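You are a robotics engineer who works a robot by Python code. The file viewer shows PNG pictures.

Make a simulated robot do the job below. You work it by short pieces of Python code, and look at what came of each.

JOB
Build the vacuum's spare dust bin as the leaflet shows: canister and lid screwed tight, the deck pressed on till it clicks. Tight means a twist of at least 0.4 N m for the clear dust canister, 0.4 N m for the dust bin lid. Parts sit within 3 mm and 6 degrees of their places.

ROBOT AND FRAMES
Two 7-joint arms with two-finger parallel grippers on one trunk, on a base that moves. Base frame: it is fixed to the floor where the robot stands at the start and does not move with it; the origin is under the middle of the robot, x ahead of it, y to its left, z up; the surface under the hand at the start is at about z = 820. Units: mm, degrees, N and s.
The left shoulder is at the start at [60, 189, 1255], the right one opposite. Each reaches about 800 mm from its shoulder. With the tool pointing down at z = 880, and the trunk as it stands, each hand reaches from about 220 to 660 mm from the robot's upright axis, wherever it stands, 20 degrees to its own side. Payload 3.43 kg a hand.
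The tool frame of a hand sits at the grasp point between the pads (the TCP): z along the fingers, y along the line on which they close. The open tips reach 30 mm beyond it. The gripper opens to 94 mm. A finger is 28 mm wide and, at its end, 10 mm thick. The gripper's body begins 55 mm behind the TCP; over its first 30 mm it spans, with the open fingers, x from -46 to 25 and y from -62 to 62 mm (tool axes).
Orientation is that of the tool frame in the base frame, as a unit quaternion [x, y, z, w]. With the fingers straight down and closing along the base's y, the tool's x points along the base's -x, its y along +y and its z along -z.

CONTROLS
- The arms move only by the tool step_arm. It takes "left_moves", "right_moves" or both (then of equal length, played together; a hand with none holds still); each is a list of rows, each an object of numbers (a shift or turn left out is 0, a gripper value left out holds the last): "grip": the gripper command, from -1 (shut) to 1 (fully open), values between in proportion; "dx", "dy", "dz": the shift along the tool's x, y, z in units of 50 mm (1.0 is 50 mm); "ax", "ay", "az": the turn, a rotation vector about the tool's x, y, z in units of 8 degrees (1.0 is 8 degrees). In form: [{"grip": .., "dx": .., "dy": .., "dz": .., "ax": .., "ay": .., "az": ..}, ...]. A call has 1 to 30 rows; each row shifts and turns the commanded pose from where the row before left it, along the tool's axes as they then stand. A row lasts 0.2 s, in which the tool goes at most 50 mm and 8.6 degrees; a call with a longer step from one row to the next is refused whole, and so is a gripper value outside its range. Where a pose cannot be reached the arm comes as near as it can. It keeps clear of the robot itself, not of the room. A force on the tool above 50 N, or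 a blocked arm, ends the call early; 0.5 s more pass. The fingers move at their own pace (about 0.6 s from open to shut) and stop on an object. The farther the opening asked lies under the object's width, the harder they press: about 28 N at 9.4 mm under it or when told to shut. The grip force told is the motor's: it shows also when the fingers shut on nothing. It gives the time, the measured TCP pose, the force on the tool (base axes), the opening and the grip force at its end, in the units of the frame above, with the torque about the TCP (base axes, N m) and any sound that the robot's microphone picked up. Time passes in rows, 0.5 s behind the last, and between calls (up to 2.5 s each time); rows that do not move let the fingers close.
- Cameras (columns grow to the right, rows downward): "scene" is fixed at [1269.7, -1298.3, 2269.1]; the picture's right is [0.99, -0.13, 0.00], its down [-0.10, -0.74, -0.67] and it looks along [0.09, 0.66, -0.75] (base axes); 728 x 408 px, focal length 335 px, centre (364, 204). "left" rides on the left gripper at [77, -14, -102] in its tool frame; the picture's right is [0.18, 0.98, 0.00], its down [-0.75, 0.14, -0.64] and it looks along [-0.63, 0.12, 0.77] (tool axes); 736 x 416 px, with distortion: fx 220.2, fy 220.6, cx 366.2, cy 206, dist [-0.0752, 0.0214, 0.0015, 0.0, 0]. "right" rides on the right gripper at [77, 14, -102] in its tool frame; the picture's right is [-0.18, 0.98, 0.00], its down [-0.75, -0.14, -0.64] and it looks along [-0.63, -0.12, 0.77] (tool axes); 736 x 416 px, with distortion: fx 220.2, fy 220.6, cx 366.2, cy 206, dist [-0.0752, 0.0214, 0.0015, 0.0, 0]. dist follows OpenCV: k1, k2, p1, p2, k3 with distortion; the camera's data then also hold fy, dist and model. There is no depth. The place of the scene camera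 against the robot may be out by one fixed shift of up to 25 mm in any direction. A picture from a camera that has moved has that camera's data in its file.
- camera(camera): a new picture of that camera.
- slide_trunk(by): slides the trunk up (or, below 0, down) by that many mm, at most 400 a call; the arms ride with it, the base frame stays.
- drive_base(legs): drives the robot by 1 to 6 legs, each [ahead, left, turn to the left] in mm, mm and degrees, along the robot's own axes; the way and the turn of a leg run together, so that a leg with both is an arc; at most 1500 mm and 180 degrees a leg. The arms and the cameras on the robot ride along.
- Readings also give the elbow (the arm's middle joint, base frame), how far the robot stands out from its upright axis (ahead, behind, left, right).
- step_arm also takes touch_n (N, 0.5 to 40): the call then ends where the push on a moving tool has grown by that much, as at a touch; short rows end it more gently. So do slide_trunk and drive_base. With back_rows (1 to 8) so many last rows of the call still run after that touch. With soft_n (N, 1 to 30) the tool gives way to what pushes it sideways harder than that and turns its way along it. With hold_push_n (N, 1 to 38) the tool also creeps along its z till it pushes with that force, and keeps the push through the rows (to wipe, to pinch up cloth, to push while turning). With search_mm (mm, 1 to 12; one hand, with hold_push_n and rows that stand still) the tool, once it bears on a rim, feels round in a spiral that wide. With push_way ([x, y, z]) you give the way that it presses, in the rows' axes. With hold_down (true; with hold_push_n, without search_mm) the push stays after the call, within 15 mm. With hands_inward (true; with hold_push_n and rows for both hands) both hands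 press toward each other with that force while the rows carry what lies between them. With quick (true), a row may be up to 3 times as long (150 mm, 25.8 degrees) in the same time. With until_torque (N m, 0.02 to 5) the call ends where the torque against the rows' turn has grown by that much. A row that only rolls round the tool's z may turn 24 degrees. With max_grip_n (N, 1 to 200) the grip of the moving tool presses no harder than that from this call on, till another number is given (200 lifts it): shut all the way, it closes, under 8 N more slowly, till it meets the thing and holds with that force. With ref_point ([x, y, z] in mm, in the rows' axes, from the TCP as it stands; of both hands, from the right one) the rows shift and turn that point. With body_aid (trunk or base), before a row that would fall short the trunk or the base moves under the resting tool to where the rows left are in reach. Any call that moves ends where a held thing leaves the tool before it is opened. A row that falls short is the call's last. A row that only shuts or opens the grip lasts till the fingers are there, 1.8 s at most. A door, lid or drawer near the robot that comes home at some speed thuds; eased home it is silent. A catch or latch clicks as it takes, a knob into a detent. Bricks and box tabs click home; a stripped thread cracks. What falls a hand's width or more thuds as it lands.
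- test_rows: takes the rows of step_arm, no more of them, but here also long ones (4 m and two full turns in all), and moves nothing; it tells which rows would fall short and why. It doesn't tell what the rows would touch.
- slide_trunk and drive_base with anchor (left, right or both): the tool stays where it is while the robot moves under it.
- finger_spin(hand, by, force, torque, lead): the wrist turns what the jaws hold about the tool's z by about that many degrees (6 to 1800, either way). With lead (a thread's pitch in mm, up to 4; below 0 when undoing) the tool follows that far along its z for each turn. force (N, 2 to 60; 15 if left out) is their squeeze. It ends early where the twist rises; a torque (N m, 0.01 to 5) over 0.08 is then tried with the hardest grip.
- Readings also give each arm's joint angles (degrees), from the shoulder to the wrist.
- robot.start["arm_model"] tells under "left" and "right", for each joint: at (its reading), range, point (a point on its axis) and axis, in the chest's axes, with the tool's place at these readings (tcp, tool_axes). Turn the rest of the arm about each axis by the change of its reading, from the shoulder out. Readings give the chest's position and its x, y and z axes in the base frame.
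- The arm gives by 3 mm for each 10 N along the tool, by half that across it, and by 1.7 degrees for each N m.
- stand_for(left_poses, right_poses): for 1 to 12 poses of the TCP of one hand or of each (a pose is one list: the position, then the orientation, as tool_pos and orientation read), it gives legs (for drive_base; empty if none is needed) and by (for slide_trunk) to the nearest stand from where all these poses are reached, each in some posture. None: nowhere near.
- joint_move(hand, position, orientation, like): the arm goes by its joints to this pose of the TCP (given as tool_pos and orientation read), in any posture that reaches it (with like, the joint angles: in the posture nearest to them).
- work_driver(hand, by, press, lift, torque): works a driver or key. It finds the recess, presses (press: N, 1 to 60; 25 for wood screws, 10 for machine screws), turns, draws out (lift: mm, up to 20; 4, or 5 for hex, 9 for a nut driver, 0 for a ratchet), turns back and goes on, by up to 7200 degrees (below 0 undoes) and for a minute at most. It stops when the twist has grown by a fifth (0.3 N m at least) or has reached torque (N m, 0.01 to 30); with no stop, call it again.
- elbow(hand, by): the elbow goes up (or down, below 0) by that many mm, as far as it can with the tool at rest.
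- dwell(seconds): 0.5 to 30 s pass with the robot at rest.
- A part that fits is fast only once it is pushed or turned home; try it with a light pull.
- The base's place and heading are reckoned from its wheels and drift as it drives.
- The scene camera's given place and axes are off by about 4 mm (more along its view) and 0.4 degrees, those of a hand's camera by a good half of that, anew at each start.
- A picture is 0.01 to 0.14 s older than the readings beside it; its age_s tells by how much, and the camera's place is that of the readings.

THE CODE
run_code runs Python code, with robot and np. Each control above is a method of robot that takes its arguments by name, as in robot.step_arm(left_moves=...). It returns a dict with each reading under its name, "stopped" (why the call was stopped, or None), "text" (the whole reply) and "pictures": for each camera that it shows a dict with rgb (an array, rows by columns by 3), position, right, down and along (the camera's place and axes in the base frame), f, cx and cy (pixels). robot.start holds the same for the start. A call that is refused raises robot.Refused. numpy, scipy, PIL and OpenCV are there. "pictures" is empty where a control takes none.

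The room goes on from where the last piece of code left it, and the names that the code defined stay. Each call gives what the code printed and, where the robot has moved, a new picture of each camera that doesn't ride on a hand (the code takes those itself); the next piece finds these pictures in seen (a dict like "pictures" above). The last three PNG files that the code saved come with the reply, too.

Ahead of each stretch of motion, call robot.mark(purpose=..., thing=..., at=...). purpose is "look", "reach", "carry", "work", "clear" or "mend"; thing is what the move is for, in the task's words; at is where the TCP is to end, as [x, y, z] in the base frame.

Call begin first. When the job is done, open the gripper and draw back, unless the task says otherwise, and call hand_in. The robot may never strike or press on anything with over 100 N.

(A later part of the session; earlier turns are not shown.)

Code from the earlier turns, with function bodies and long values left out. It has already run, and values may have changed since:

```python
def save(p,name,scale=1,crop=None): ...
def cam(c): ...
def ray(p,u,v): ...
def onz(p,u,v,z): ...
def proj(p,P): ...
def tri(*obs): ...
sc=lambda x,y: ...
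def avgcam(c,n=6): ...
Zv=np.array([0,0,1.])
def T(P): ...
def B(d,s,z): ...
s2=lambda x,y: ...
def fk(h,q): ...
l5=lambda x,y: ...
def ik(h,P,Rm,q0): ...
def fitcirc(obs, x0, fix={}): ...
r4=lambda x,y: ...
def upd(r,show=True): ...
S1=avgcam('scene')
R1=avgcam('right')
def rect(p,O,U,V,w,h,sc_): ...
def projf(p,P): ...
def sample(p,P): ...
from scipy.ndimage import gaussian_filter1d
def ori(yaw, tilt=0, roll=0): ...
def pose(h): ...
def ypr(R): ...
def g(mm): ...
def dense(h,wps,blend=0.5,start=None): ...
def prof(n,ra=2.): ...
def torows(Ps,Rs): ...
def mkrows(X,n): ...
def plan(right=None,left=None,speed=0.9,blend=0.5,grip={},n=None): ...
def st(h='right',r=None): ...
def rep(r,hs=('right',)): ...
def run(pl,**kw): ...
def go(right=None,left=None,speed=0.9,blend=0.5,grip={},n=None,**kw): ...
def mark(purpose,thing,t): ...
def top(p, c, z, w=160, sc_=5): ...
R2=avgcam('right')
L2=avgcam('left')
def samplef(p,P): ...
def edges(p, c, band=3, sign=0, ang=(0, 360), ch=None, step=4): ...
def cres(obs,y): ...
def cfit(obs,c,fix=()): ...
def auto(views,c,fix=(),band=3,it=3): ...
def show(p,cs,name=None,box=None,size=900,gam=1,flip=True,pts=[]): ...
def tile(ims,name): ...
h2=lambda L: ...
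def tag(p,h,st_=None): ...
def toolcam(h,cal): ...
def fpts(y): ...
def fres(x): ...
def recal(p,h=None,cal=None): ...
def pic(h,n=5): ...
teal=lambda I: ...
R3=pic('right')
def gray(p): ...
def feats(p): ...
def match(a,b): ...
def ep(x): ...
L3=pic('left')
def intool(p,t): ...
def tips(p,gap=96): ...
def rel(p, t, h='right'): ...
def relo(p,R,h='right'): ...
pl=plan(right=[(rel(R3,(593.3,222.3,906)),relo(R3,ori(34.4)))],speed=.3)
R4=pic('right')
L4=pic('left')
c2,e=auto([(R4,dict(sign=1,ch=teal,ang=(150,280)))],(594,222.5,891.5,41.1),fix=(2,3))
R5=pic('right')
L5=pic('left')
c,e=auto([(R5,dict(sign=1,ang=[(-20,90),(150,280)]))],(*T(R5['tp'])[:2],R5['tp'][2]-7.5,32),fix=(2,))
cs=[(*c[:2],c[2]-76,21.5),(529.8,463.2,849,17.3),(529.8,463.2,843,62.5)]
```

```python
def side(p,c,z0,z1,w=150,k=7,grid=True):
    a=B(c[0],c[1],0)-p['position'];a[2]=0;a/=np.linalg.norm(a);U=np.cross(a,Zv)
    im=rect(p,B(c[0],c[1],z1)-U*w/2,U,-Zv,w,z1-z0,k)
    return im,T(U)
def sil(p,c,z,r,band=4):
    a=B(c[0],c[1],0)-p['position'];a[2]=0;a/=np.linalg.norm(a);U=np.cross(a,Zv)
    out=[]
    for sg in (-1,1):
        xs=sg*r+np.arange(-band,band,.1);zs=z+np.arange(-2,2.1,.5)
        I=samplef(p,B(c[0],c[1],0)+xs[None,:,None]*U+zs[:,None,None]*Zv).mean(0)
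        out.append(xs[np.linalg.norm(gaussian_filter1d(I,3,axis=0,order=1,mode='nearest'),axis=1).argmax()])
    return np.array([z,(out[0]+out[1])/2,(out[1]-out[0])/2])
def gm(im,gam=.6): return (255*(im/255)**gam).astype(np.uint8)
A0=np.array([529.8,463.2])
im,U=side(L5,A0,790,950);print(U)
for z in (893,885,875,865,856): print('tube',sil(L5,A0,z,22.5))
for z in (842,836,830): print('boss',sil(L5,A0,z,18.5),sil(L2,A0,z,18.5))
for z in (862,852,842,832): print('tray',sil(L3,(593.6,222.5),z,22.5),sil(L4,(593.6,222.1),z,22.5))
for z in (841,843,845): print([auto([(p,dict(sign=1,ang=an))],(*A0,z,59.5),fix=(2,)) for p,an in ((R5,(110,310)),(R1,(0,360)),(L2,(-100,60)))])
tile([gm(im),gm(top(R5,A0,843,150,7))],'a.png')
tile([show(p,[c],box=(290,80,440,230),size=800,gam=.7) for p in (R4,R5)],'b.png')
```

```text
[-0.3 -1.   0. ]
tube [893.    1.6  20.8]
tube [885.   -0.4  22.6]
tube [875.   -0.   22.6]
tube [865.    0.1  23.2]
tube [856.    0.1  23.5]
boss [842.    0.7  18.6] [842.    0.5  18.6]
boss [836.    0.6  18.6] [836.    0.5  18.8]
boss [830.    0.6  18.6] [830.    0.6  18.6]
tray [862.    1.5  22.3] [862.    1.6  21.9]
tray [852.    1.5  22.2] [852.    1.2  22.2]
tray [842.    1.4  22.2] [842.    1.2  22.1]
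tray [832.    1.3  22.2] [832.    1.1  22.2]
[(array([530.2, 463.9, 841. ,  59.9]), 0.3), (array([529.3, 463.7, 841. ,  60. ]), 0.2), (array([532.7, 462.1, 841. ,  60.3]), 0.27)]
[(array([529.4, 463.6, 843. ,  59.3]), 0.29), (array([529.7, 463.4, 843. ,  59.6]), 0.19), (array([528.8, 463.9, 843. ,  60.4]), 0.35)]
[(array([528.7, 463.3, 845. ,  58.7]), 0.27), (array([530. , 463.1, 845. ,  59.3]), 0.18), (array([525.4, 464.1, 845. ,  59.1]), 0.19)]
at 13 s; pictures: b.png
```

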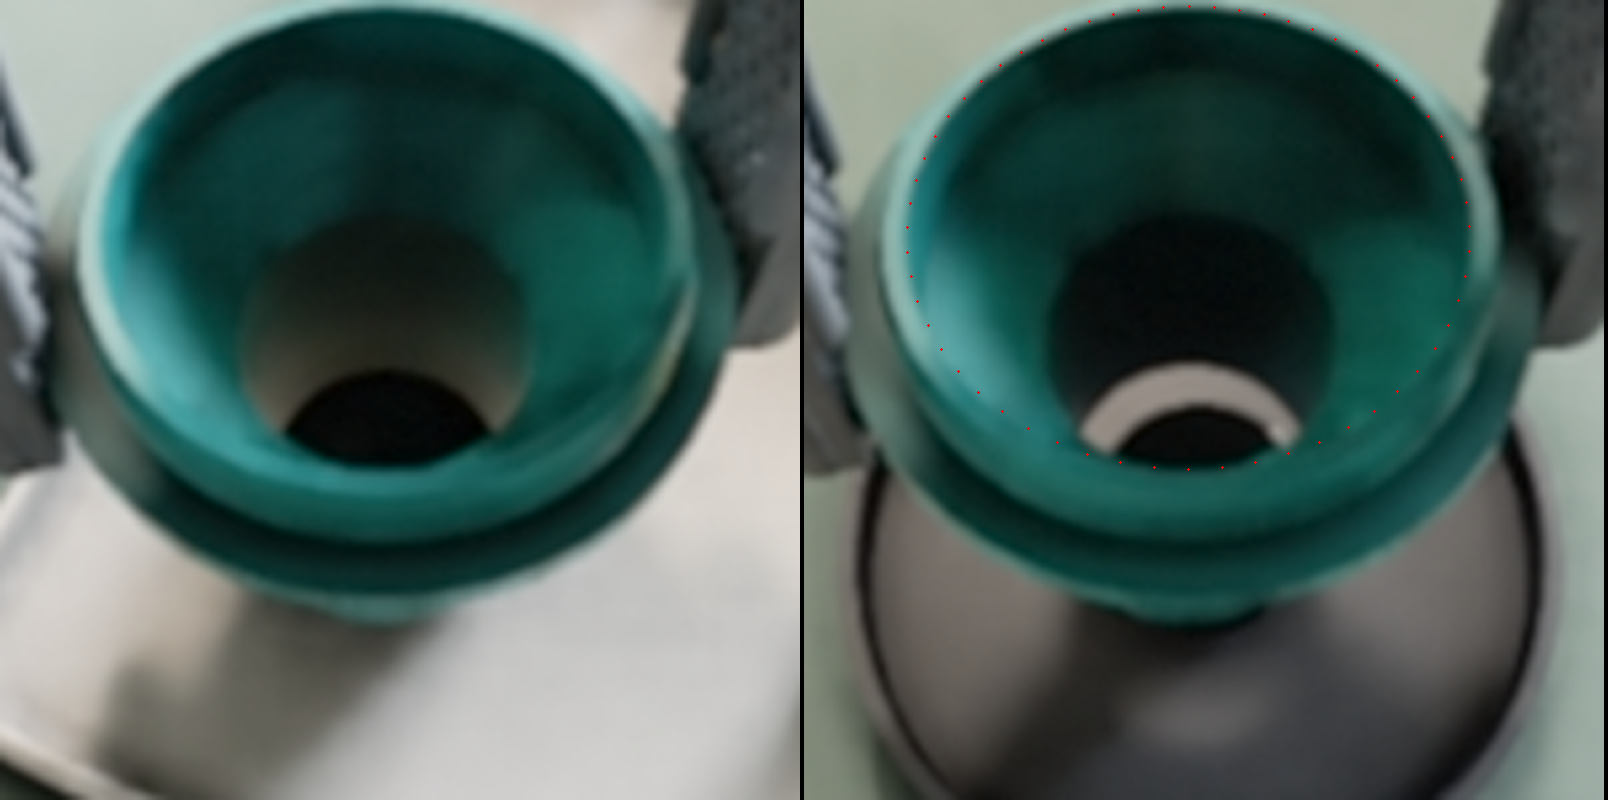

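```python
def here(h='right'): return T(pose(h)[0])
def by(*steps,h='right'):
    p=here(h);return [(p+np.array(s,float),None) for s in steps]
go(right=by((0.9,-1.1,-3),(0.9,-1.1,-35)),speed=.12,blend=.02,touch_n=5)
R6=pic('right');L6=pic('left')
show(L6,[(*A0,905,41),(*A0,820,63)],'b.png',size=900,gam=.6)
```

```text
STOPPED stopped in row 7 (right hand): the force on the tool changed by as much as was asked; the commanded pose now lies on the row's line, as far along as the tool got
  >> ["right joints allow a turn about the tool's z of: [310.0, -350.0]", "stopped in row 7 (right hand): the force on the tool changed by as much as was asked; the commanded pose now lies on the row's line, as far along as the tool got"]
right t 15.3 T [530.4 463.2 911.7] ypr [34.4  0.1  0. ] F [-0.  -0.3  0.3] M [-0.01, -0.03, 0.01] gap 80.0 17.5 q [ 34.9  37.1  39.1 103.4  -0.7   0.1  22.1] chest z 1258.1
at 15 s; pictures: scene, b.png
```

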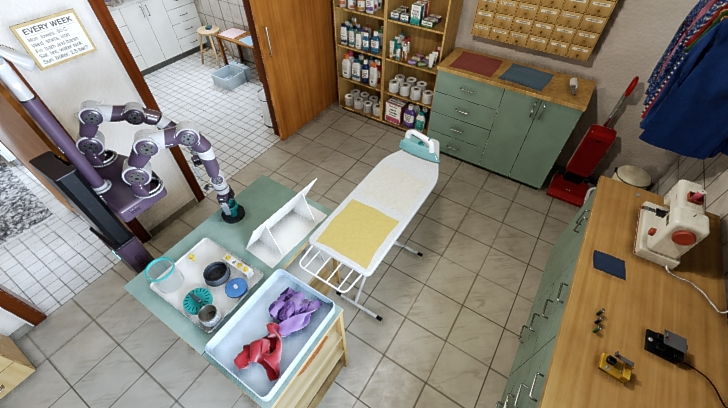

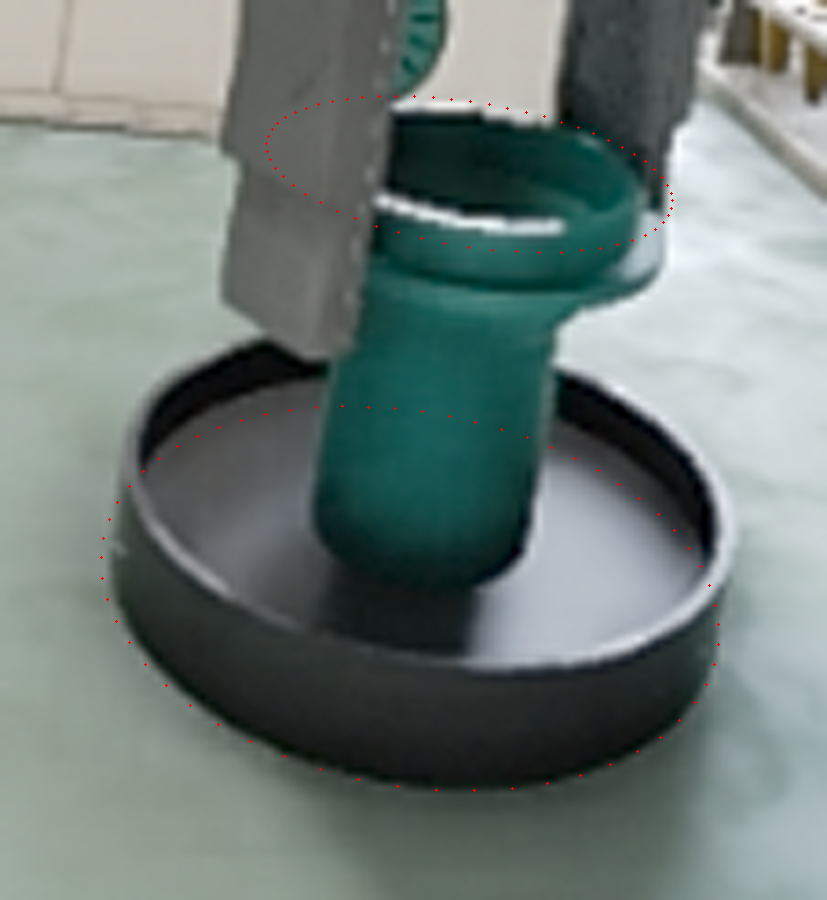

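```python
print('boss foot',auto([(L2,dict(sign=1,ang=(80,250)))],(529.6,462.7,828,18.6),fix=(0,1,3)))
print('tube foot',auto([(L6,dict(sign=1,ch=teal,ang=(80,250)))],(529.6,462.7,828,22.5),fix=(0,1,3)))
print('base foot',auto([(L2,dict(sign=1,ang=(90,240)))],(529.6,462.7,820,62.3),fix=(0,1,3)))
mo=[(R2,h2([(259,505),(285,493),(330,500),(362,525),(365,545),(335,553),(290,540)])),(R3,h2([(187,555),(210,546),(270,553),(310,575),(316,595),(280,601),(225,587)]))]
cm,e=cfit(mo,(915,-12,890,37));print(cm,e)
tile([show(p,[cm,(*cm[:2],824,cm[3]+1)],size=550,gam=.8) for p in (R2,R3,R4)],'a.png')
save(R5,'r.png',2)
show(S1,[cm,(*cm[:2],824,cm[3]+1)],'b.png',size=600,flip=False)
```

```text
boss foot (array([529.6, 462.7, 830.6,  18.6]), 0.09)
tube foot (array([529.6, 462.7, 828.7,  22.5]), 0.34)
base foot (array([529.6, 462.7, 820.8,  62.3]), 0.14)
[916.   -1.9 883.   39.4] 0.41
at 15 s; pictures: a.png, r.png, b.png
```

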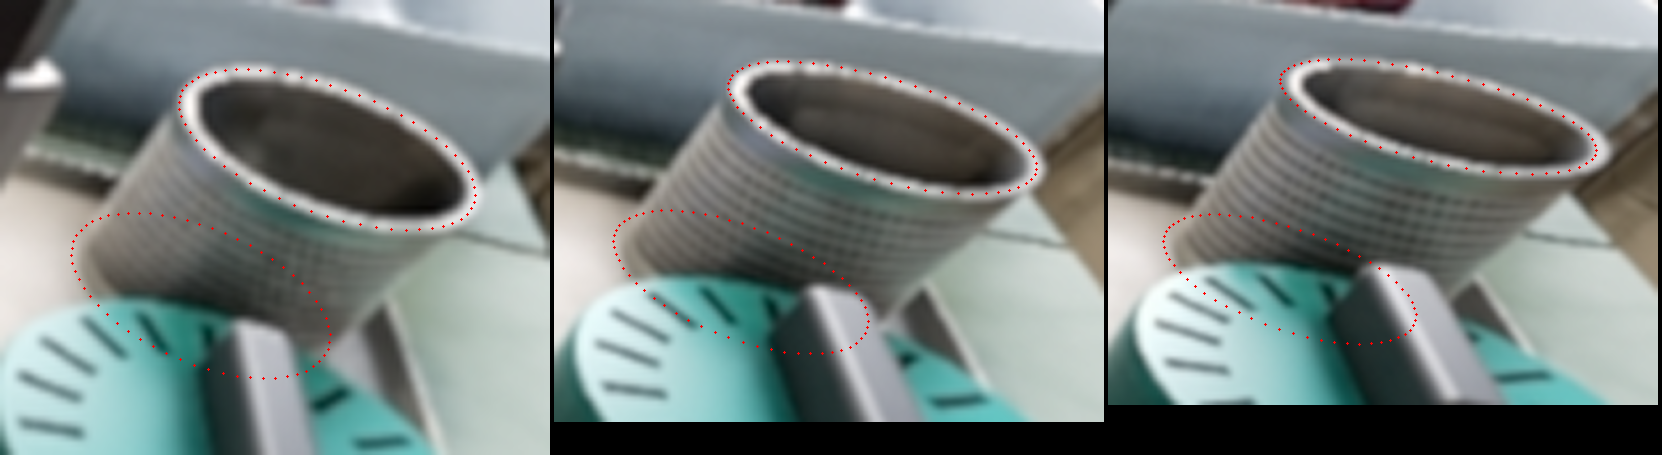

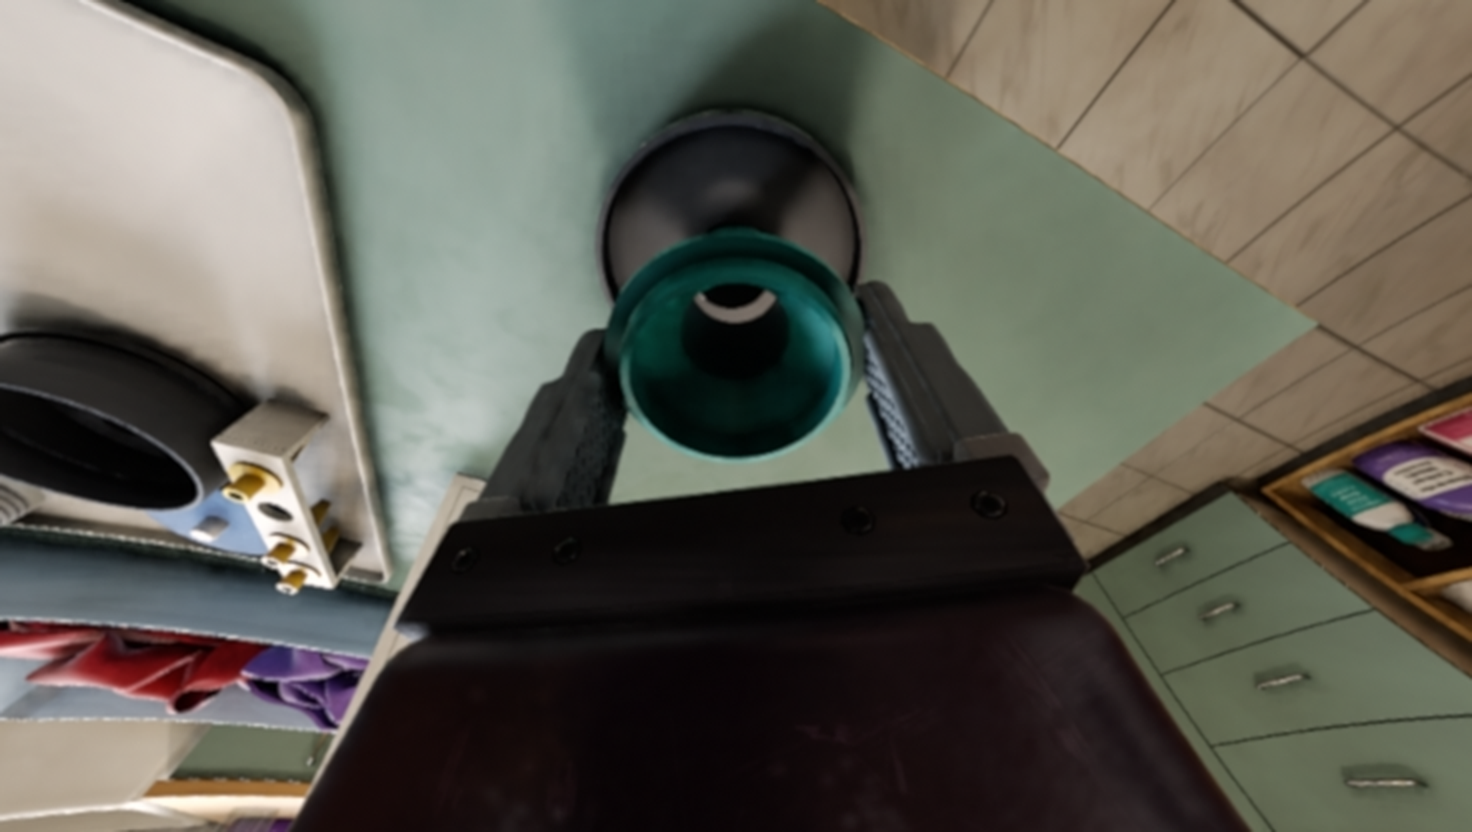

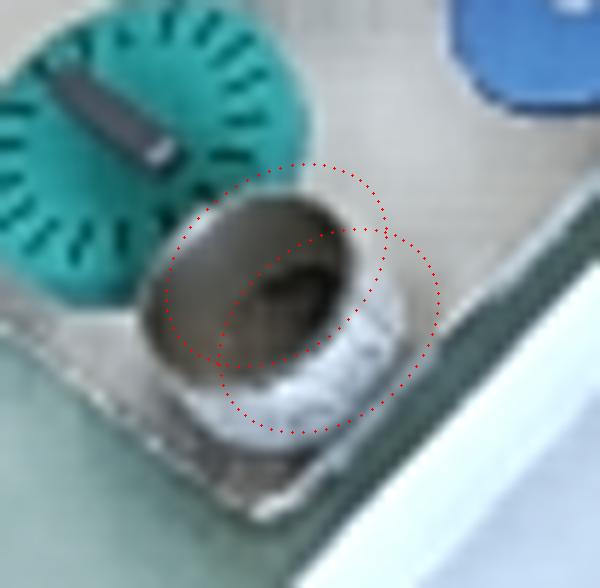

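```python
X,e=tri((R2,205/2,560/2),(R3,140/2,608/2),(S1,*sc(478,945)));print('basket corner',T(X),e)
pl=plan(right=[((530.4,463.2,965),ori(34.4)),((860,60,965),ori(-15,14)),((915,-3,932),ori(-21,15))],speed=.85,blend=.35)
pl['right_moves']=[{'grip':1}]+pl['right_moves']
t=robot.test_rows(**pl)['text'];print(t)
if t.startswith('every'):
    mark('reach','mesh shroud',(915,-3,880))
    run(pl)
    R7=pic('right');L7=pic('left');print(T(R7['tp']),ypr(R7['tr']))
    save(R7,'r.png',2);show(L7,[(*A0,905,34.5),(*A0,820,63)],'b.png',size=700,gam=.6)
```

```text
basket corner [1029.4 -112.8  878.3] [3.923671610404621, 2.703206491311965, 6.211479731706242]
every row is in reach
  >> ["right joints allow a turn about the tool's z of: [170.0, -170.0]"]
right t 19.8 T [916.3  -1.5 930.8] ypr [-20.9  14.9   0.1] F [-0.1  0.1 -0.2] M [0.02, -0.01, 0.01] gap 93.7 0.0 q [112.6  77.4   0.9  54.    0.8  32.6  -1.4] chest z 1256.7
[916.1  -0.9 933.4] [-20.9  15.    0.1]
at 20 s; pictures: scene, r.png, b.png
```

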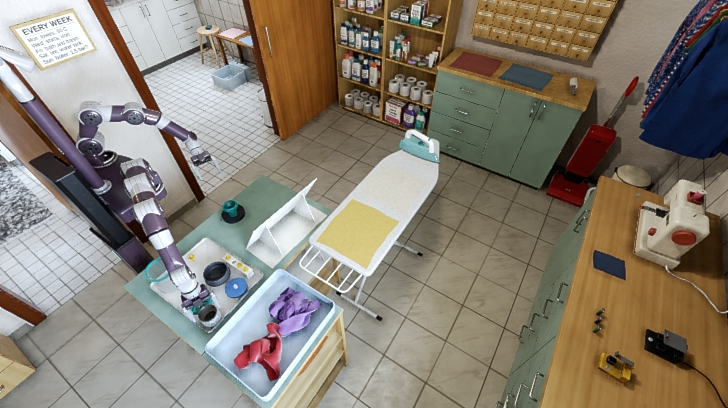

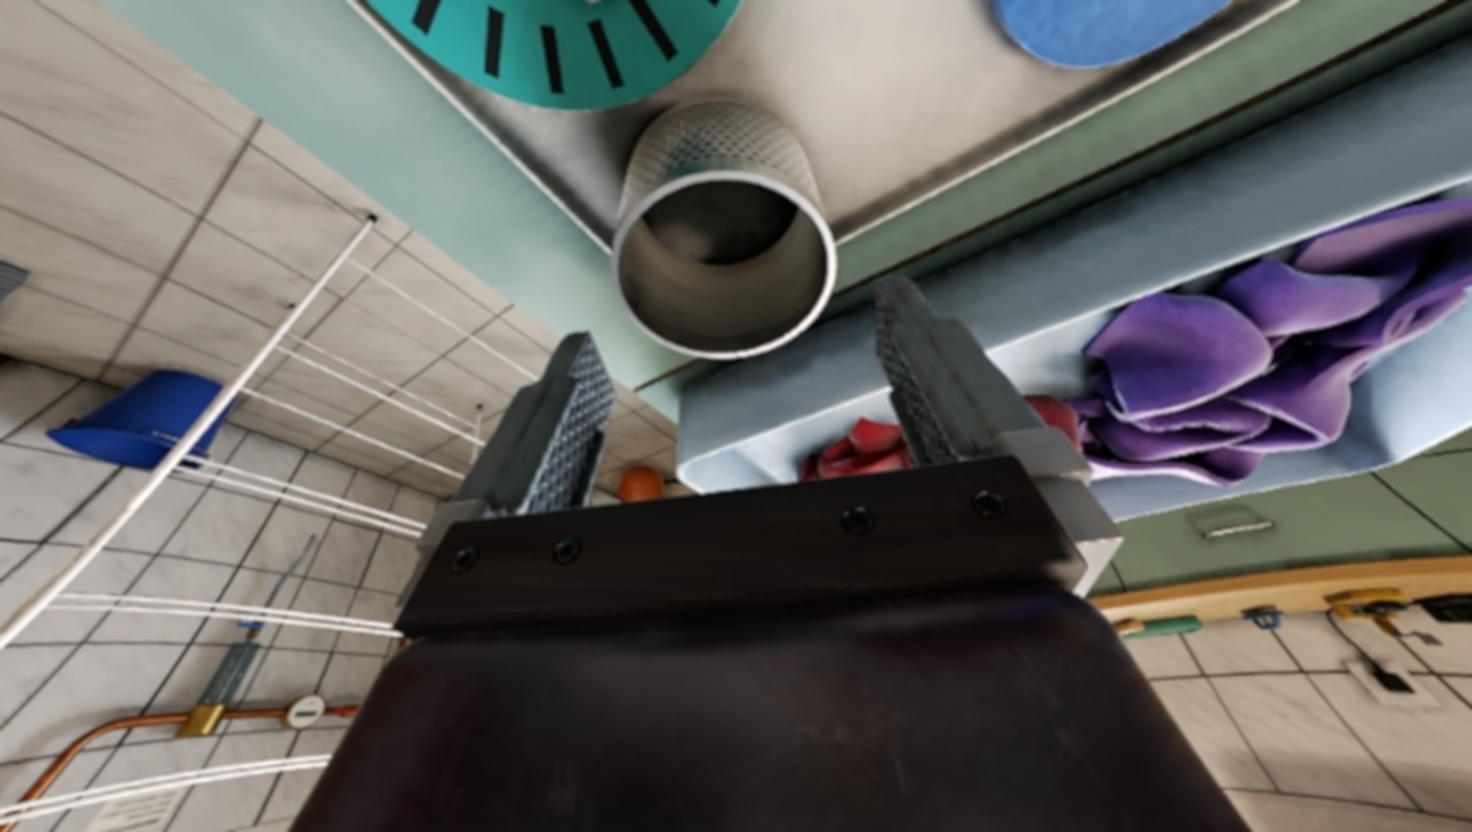

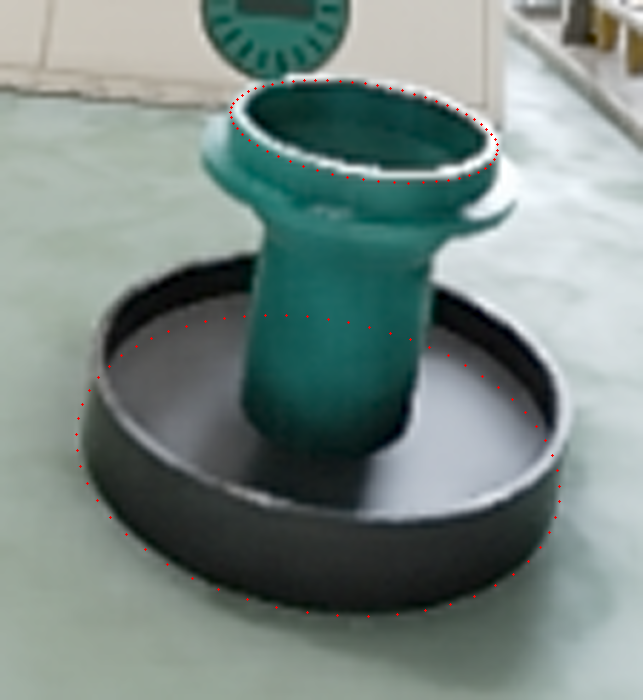

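```python
mo7=[(R7,h2([(616,262),(650,200),(725,176),(800,198),(832,260),(800,328),(725,355),(648,326)]))]
print(cfit(mo+mo7,(915,-12,890,37)))
for z in (880,884,888):
    c,_=cfit(mo7,(915,-3,z,38),fix=(2,));print(auto([(R7,dict(sign=1))],c-[0,0,0,1.5],fix=(2,),band=2),auto([(R7,dict(sign=-1,ang=(-30,200)))],c+[0,0,0,1.5],fix=(2,),band=2))
cb,_=cfit([(R7,h2([(627,170),(650,123),(715,97),(775,115),(808,160)]))],(915,-3,824,39),fix=(2,));print(cb)
c,_=cfit(mo7,(915,-3,884,38),fix=(2,))
show(R7,[c,(*c[:2],824,39.5)],'a.png')
```

```text
(array([914.4,  -1.4, 883.2,  38.3]), 0.5)
(array([916.5,  -2.7, 880. ,  37.8]), 0.09) (array([917. ,  -2.8, 880. ,  41. ]), 0.09)
(array([913.8,  -1.2, 884. ,  36.7]), 0.09) (array([914.3,  -1.3, 884. ,  39.7]), 0.08)
(array([911.1,   0.3, 888. ,  35.5]), 0.09) (array([911.6,   0.2, 888. ,  38.5]), 0.09)
[915.5  -2.2 824.   41. ]
at 20 s; pictures: a.png
```

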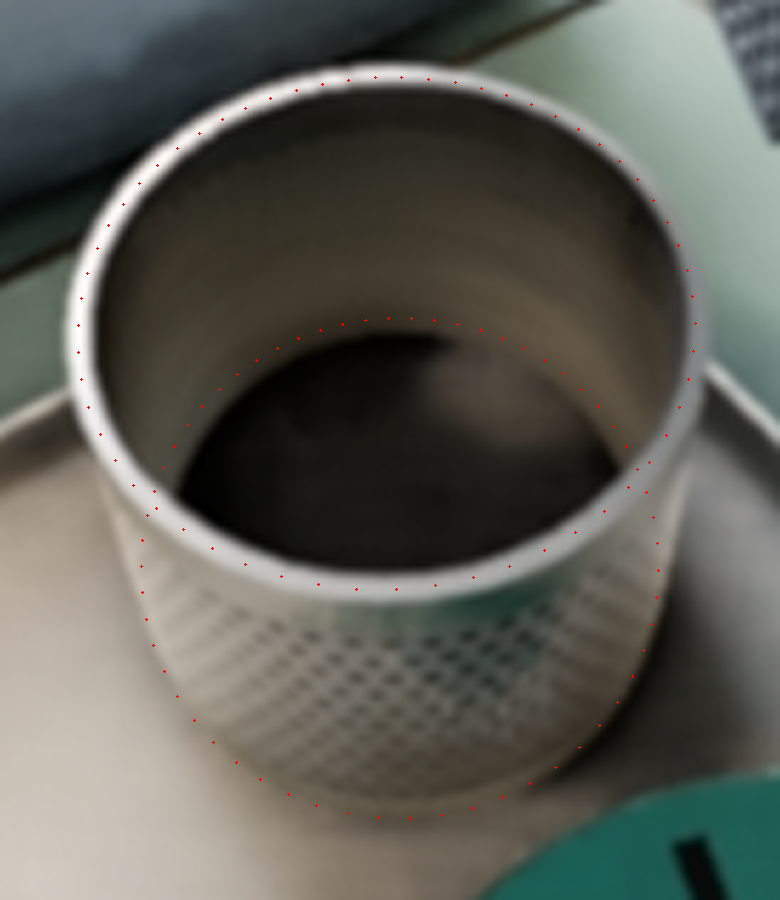

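```python
pl=plan(right=[(rel(R7,(910.5,0,883)),None)],speed=.35)
pl['right_moves']+=[{'grip':-1}]
run(pl,max_grip_n=20)
R8=pic('right');print(T(R8['tp']),ypr(R8['tr']))
for z in (882,884,886):
    c,e=auto([(R8,dict(sign=1,ang=[(-70,30),(100,220)]))],(914,-1.3,z,36.7),fix=(2,));print(c,e,intool(R8,c))
show(R8,[c,(*c[:2],825,39.5)],'a.png')
```

```text
>> ["right joints allow a turn about the tool's z of: [170.0, -170.0]"]
right t 23.0 T [910.3  -0.9 881.4] ypr [-21.1  14.7  -0. ] F [ 0.3  0.3 -0.4] M [0.01, -0.02, 0.03] gap 78.3 16.3 q [112.6  84.7   1.2  48.6   0.6  30.6  -1.4] chest z 1256.7
[911.2  -1.7 882.5] [-21.   14.8   0. ]
[917.4  -4.3 882.   37.7] 0.08 [-6.3 -0.2  2.2]
[914.9  -3.1 884.   36.7] 0.1 [-4.2  0.  -0.5]
[912.6  -1.8 886.   35.8] 0.1 [-2.1  0.4 -3.1]
at 23 s; pictures: scene, a.png
```

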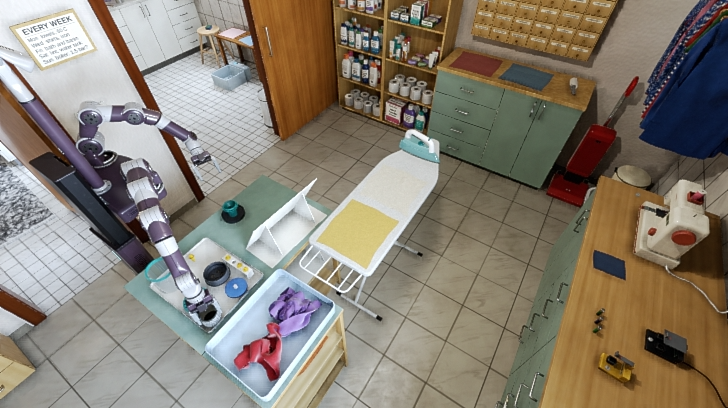

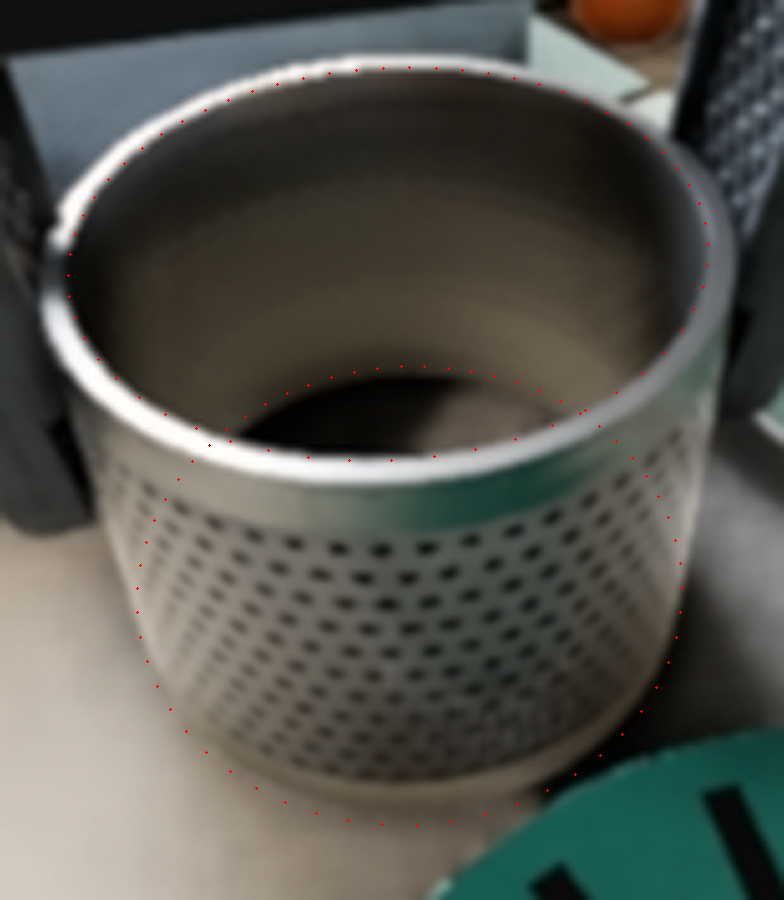

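```python
mark('carry','mesh shroud',(527.2,459.7,953))
go(right=[((905,3,965),ori(-21,14.8)),((540,440,990),ori(53,14.8)),((527.2,459.7,968),ori(55,14.8))],speed=.85,blend=.35)
R9=pic('right');L9=pic('left');print(T(R9['tp']),ypr(R9['tr']))
def fromtool(p,v): return T(p['tp']+p['tr'].apply(v))
c,e=auto([(R9,dict(sign=1,ang=[(5,105),(175,295)]))],(*fromtool(R9,[-4.2,0,-.5]),36.7),fix=(2,));print(c,e,intool(R9,c))
cs=[c,(*c[:2],c[2]-59,39.5),(529.5,463.2,896,41.1),(529.5,463.2,843,62.5)]
show(R9,cs,'a.png',gam=.6);show(L9,cs,'b.png',size=1000,gam=.6)
for z in (935,925,916): print('mesh',sil(L9,A0,z,39.8))
print('funnel',sil(L7,A0,901,35),sil(L7,A0,870,22.5))
```

```text
>> ["right joints allow a turn about the tool's z of: [330.0, -330.0]"]
right t 27.8 T [525.7 457.6 967.7] ypr [55.2 14.9 -0.3] F [-0.1 -0.2 -0.5] M [-0.02, -0.03, -0.03] gap 78.3 16.9 q [ 34.4 -10.4  86.1  89.5  62.6  -0.7 -61.6] chest z 1257.0
[525.9 457.5 968.8] [55.2 15.  -0.5]
[528.  460.7 970.4  36.9] 0.08 [-4.2  0.1 -0.5]
mesh [935.   -0.2  43.2]
mesh [925.   -0.3  43.2]
mesh [916.    2.3  40.2]
funnel [901.    0.2  35.2] [870.    0.4  22.6]
at 28 s; pictures: scene, a.png, b.png
```

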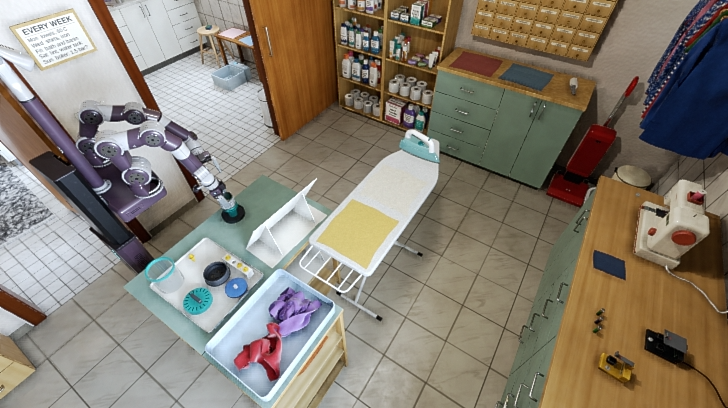

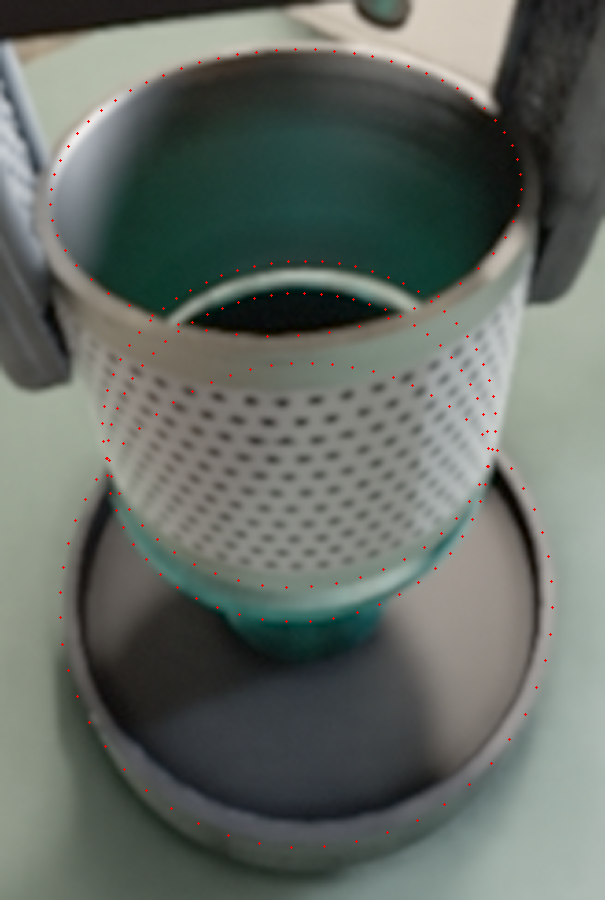

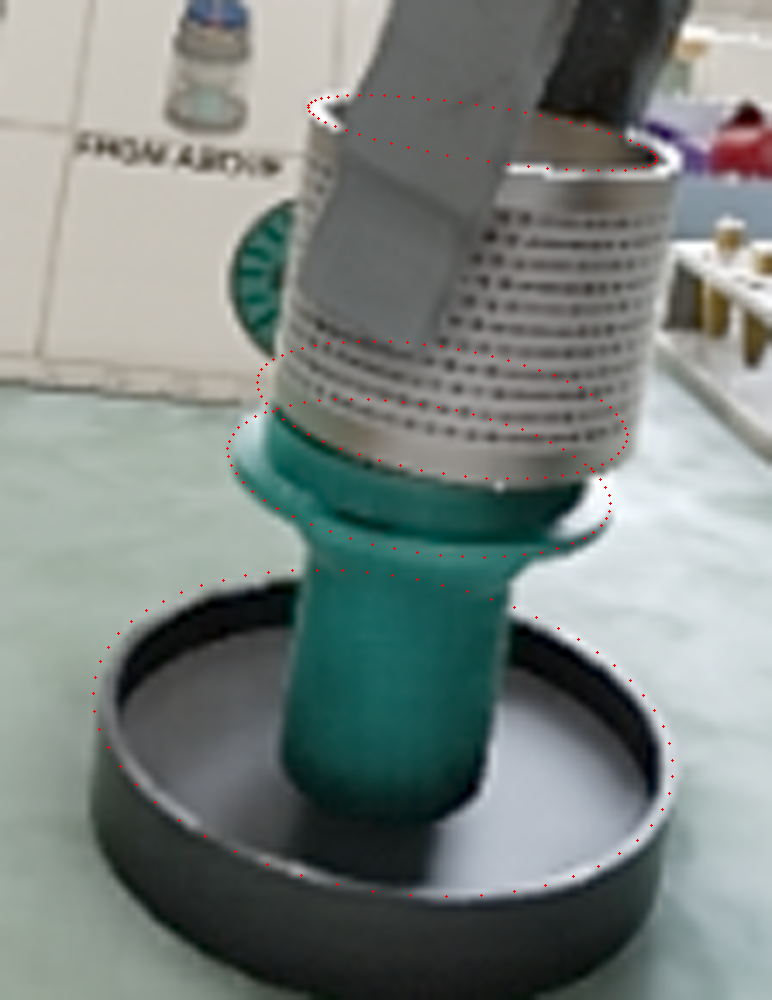

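```python
def sil(p,c,z,r,band=3,off=0):
    a=B(c[0],c[1],0)-p['position'];a[2]=0;a/=np.linalg.norm(a);U=np.cross(a,Zv)
    out=[]
    for sg in (-1,1):
        xs=off+sg*r+np.arange(-band,band,.1);zs=z+np.arange(-2,2.1,.5)
        I=samplef(p,B(c[0],c[1],0)+xs[None,:,None]*U+zs[:,None,None]*Zv).mean(0)
        out.append(xs[np.linalg.norm(gaussian_filter1d(I,3,axis=0,order=1,mode='nearest'),axis=1).argmax()])
    return np.array([z,(out[0]+out[1])/2,(out[1]-out[0])/2])
for z in (955,945,935,925,916): print('mesh',sil(L9,A0,z,39.8,off=5))
print('funnel',sil(L9,A0,860,22.5))
print('base',auto([(R9,dict(sign=1,ang=(130,340)))],(*A0,843,59.3),fix=(2,)))
print('flange',auto([(R9,dict(sign=1,ch=teal,ang=[(150,205),(275,320)]))],(*A0,896,41.1),fix=(2,3)))
print('meshbot',auto([(R9,dict(sign=-1,ch=teal,ang=(150,320)))],(*c[:2],910.5,39.8),fix=(2,3)))
def lines(im,xs,k=7,w=150):
    im=im.copy()
    for x in xs: im[::3,int((x+w/2)*k)]=(255,0,0)
    return im
tile([lines(gm(side(L9,A0,860,985,110)[0],.8),(-40,-35,0,35,40),w=110),lines(gm(side(R9,A0,820,945,110)[0],.8),(-43,-35,0,35,43),w=110)],'a.png')
print(side(R9,A0,820,945,110)[1])
```

```text
mesh [955.    5.3  38.6]
mesh [945.    6.5  40.6]
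mesh [935.    6.4  40.5]
mesh [925.    4.4  38.6]
mesh [916.    5.2  39.4]
funnel [860.    1.2  23.2]
base (array([530.7, 463.1, 843. ,  59.4]), 0.25)
flange (array([530.7, 464.4, 896. ,  41.1]), 0.23)
meshbot (array([528.4, 460.2, 910.5,  39.8]), 0.25)
[ 0.7 -0.7  0. ]
at 28 s; pictures: a.png
```

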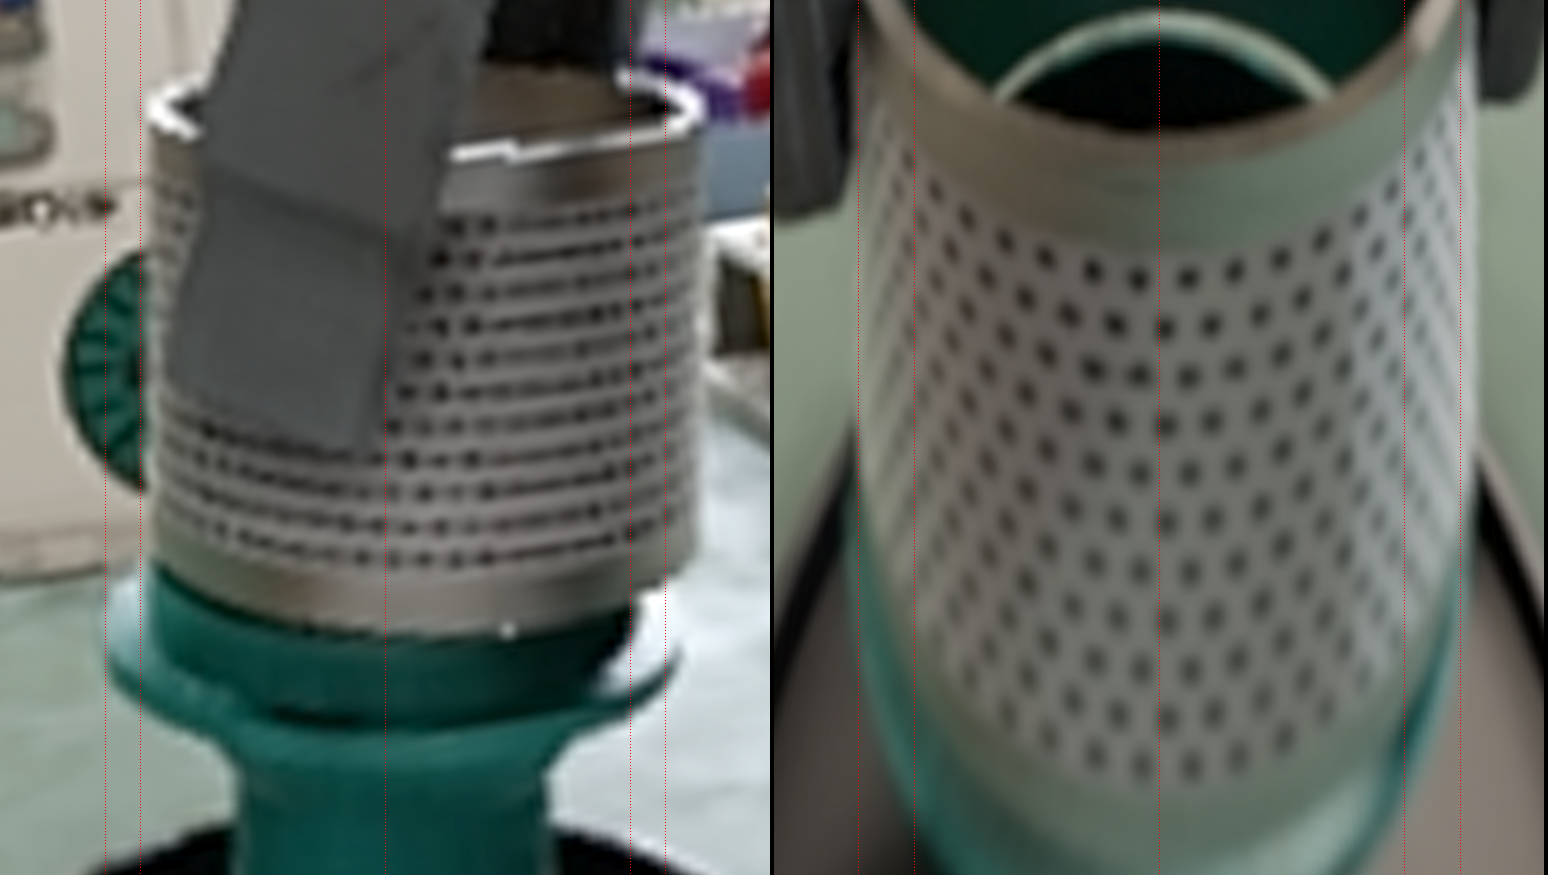

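```python
def steps(L,h='right'):
    p,R=pose(h);return torows([p]+[p+B(*s) for s in L],[R]*(len(L)+1))
run({'right_moves':steps([(1.8,3.3,-.5),(2.3,4.2,-2),(2.3,4.2,-5),(2.3,4.2,-8),(2.3,4.2,-11),(2.3,4.2,-14),(2.3,4.2,-17),(2.3,4.2,-20)])},touch_n=5)
R10=pic('right');L10=pic('left');print(T(R10['tp']),ypr(R10['tr']))
tile([lines(gm(side(L10,A0,860,985,110)[0],.8),(-40,0,40),w=110),show(R10,cs,gam=.6)],'a.png')
```

```text
STOPPED stopped in row 8 (right hand): the force on the tool changed by as much as was asked; the commanded pose now lies on the row's line, as far along as the tool got
  >> ["right joints allow a turn about the tool's z of: [330.0, -330.0]", "stopped in row 8 (right hand): the force on the tool changed by as much as was asked; the commanded pose now lies on the row's line, as far along as the tool got"]
right t 29.8 T [527.6 462.1 955. ] ypr [55.2 14.9 -0.3] F [0.2 1.3 0.1] M [-0.07, 0.06, 0.02] gap 78.2 15.9 q [ 34.3  -8.3  88.9  84.7  62.1  -0.7 -61. ] chest z 1256.9
[527.3 462.3 957. ] [55.2 15.  -0.3]
at 30 s; pictures: scene, a.png
```

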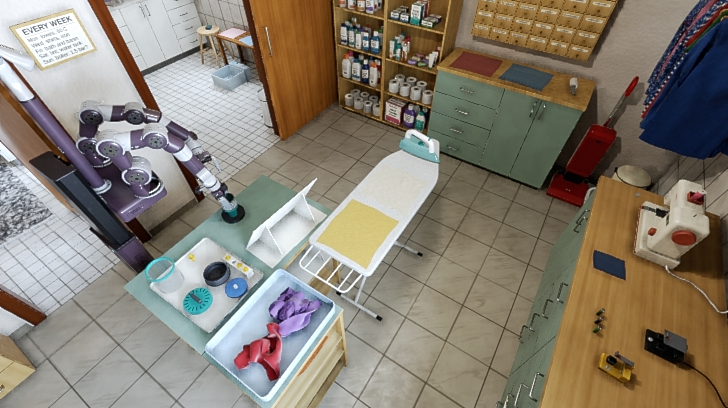

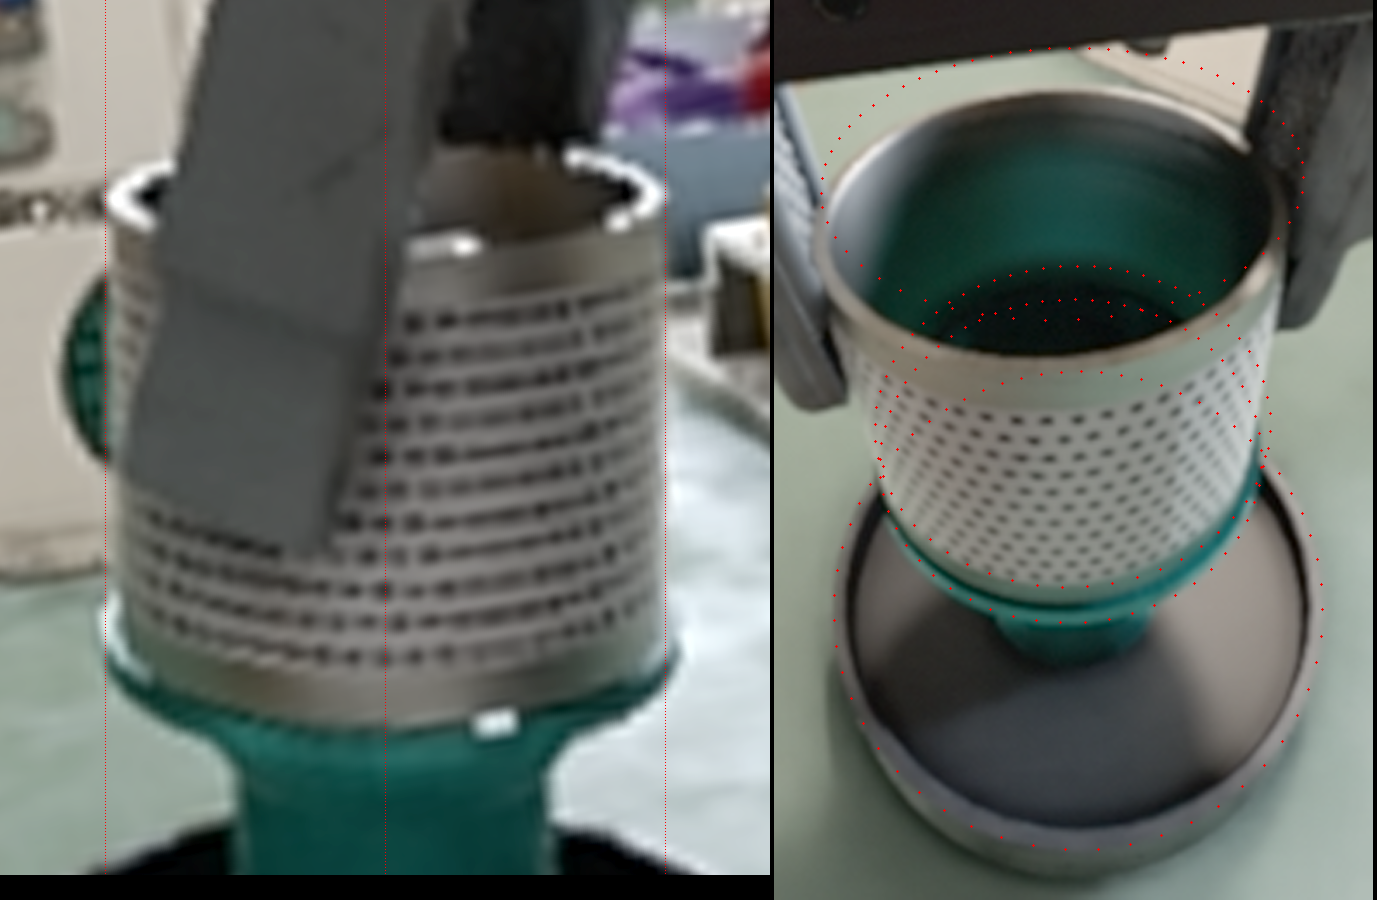

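```python
save(L2,'l.png',8,(135,75,235,175));save(R2,'r.png',5,(0,0,250,180))
pl=plan(right=[((522,454,1020),ori(58,10)),((595,40,1030),ori(120,0)),((600,12,1005),ori(124,0))],speed=.85,blend=.35)
pl['right_moves']=[{'grip':1}]+pl['right_moves']
print(robot.test_rows(**pl)['text'])
```

```text
right hand would fall short: row 15, 16 (row 15: joint 1 at its end (1 is at the shoulder); short by 9.0 mm and 1.0 degrees; no clear posture reaches the last pose from here; it does with the base 0.0 mm ahead and 100.0 to the left; it does with the tool turned by [-15.0, 2.0, 0.0] degrees about the base axes; with body_aid the robot looks for a place from which the rows are in reach)
at 30 s; pictures: scene, l.png, r.png
```

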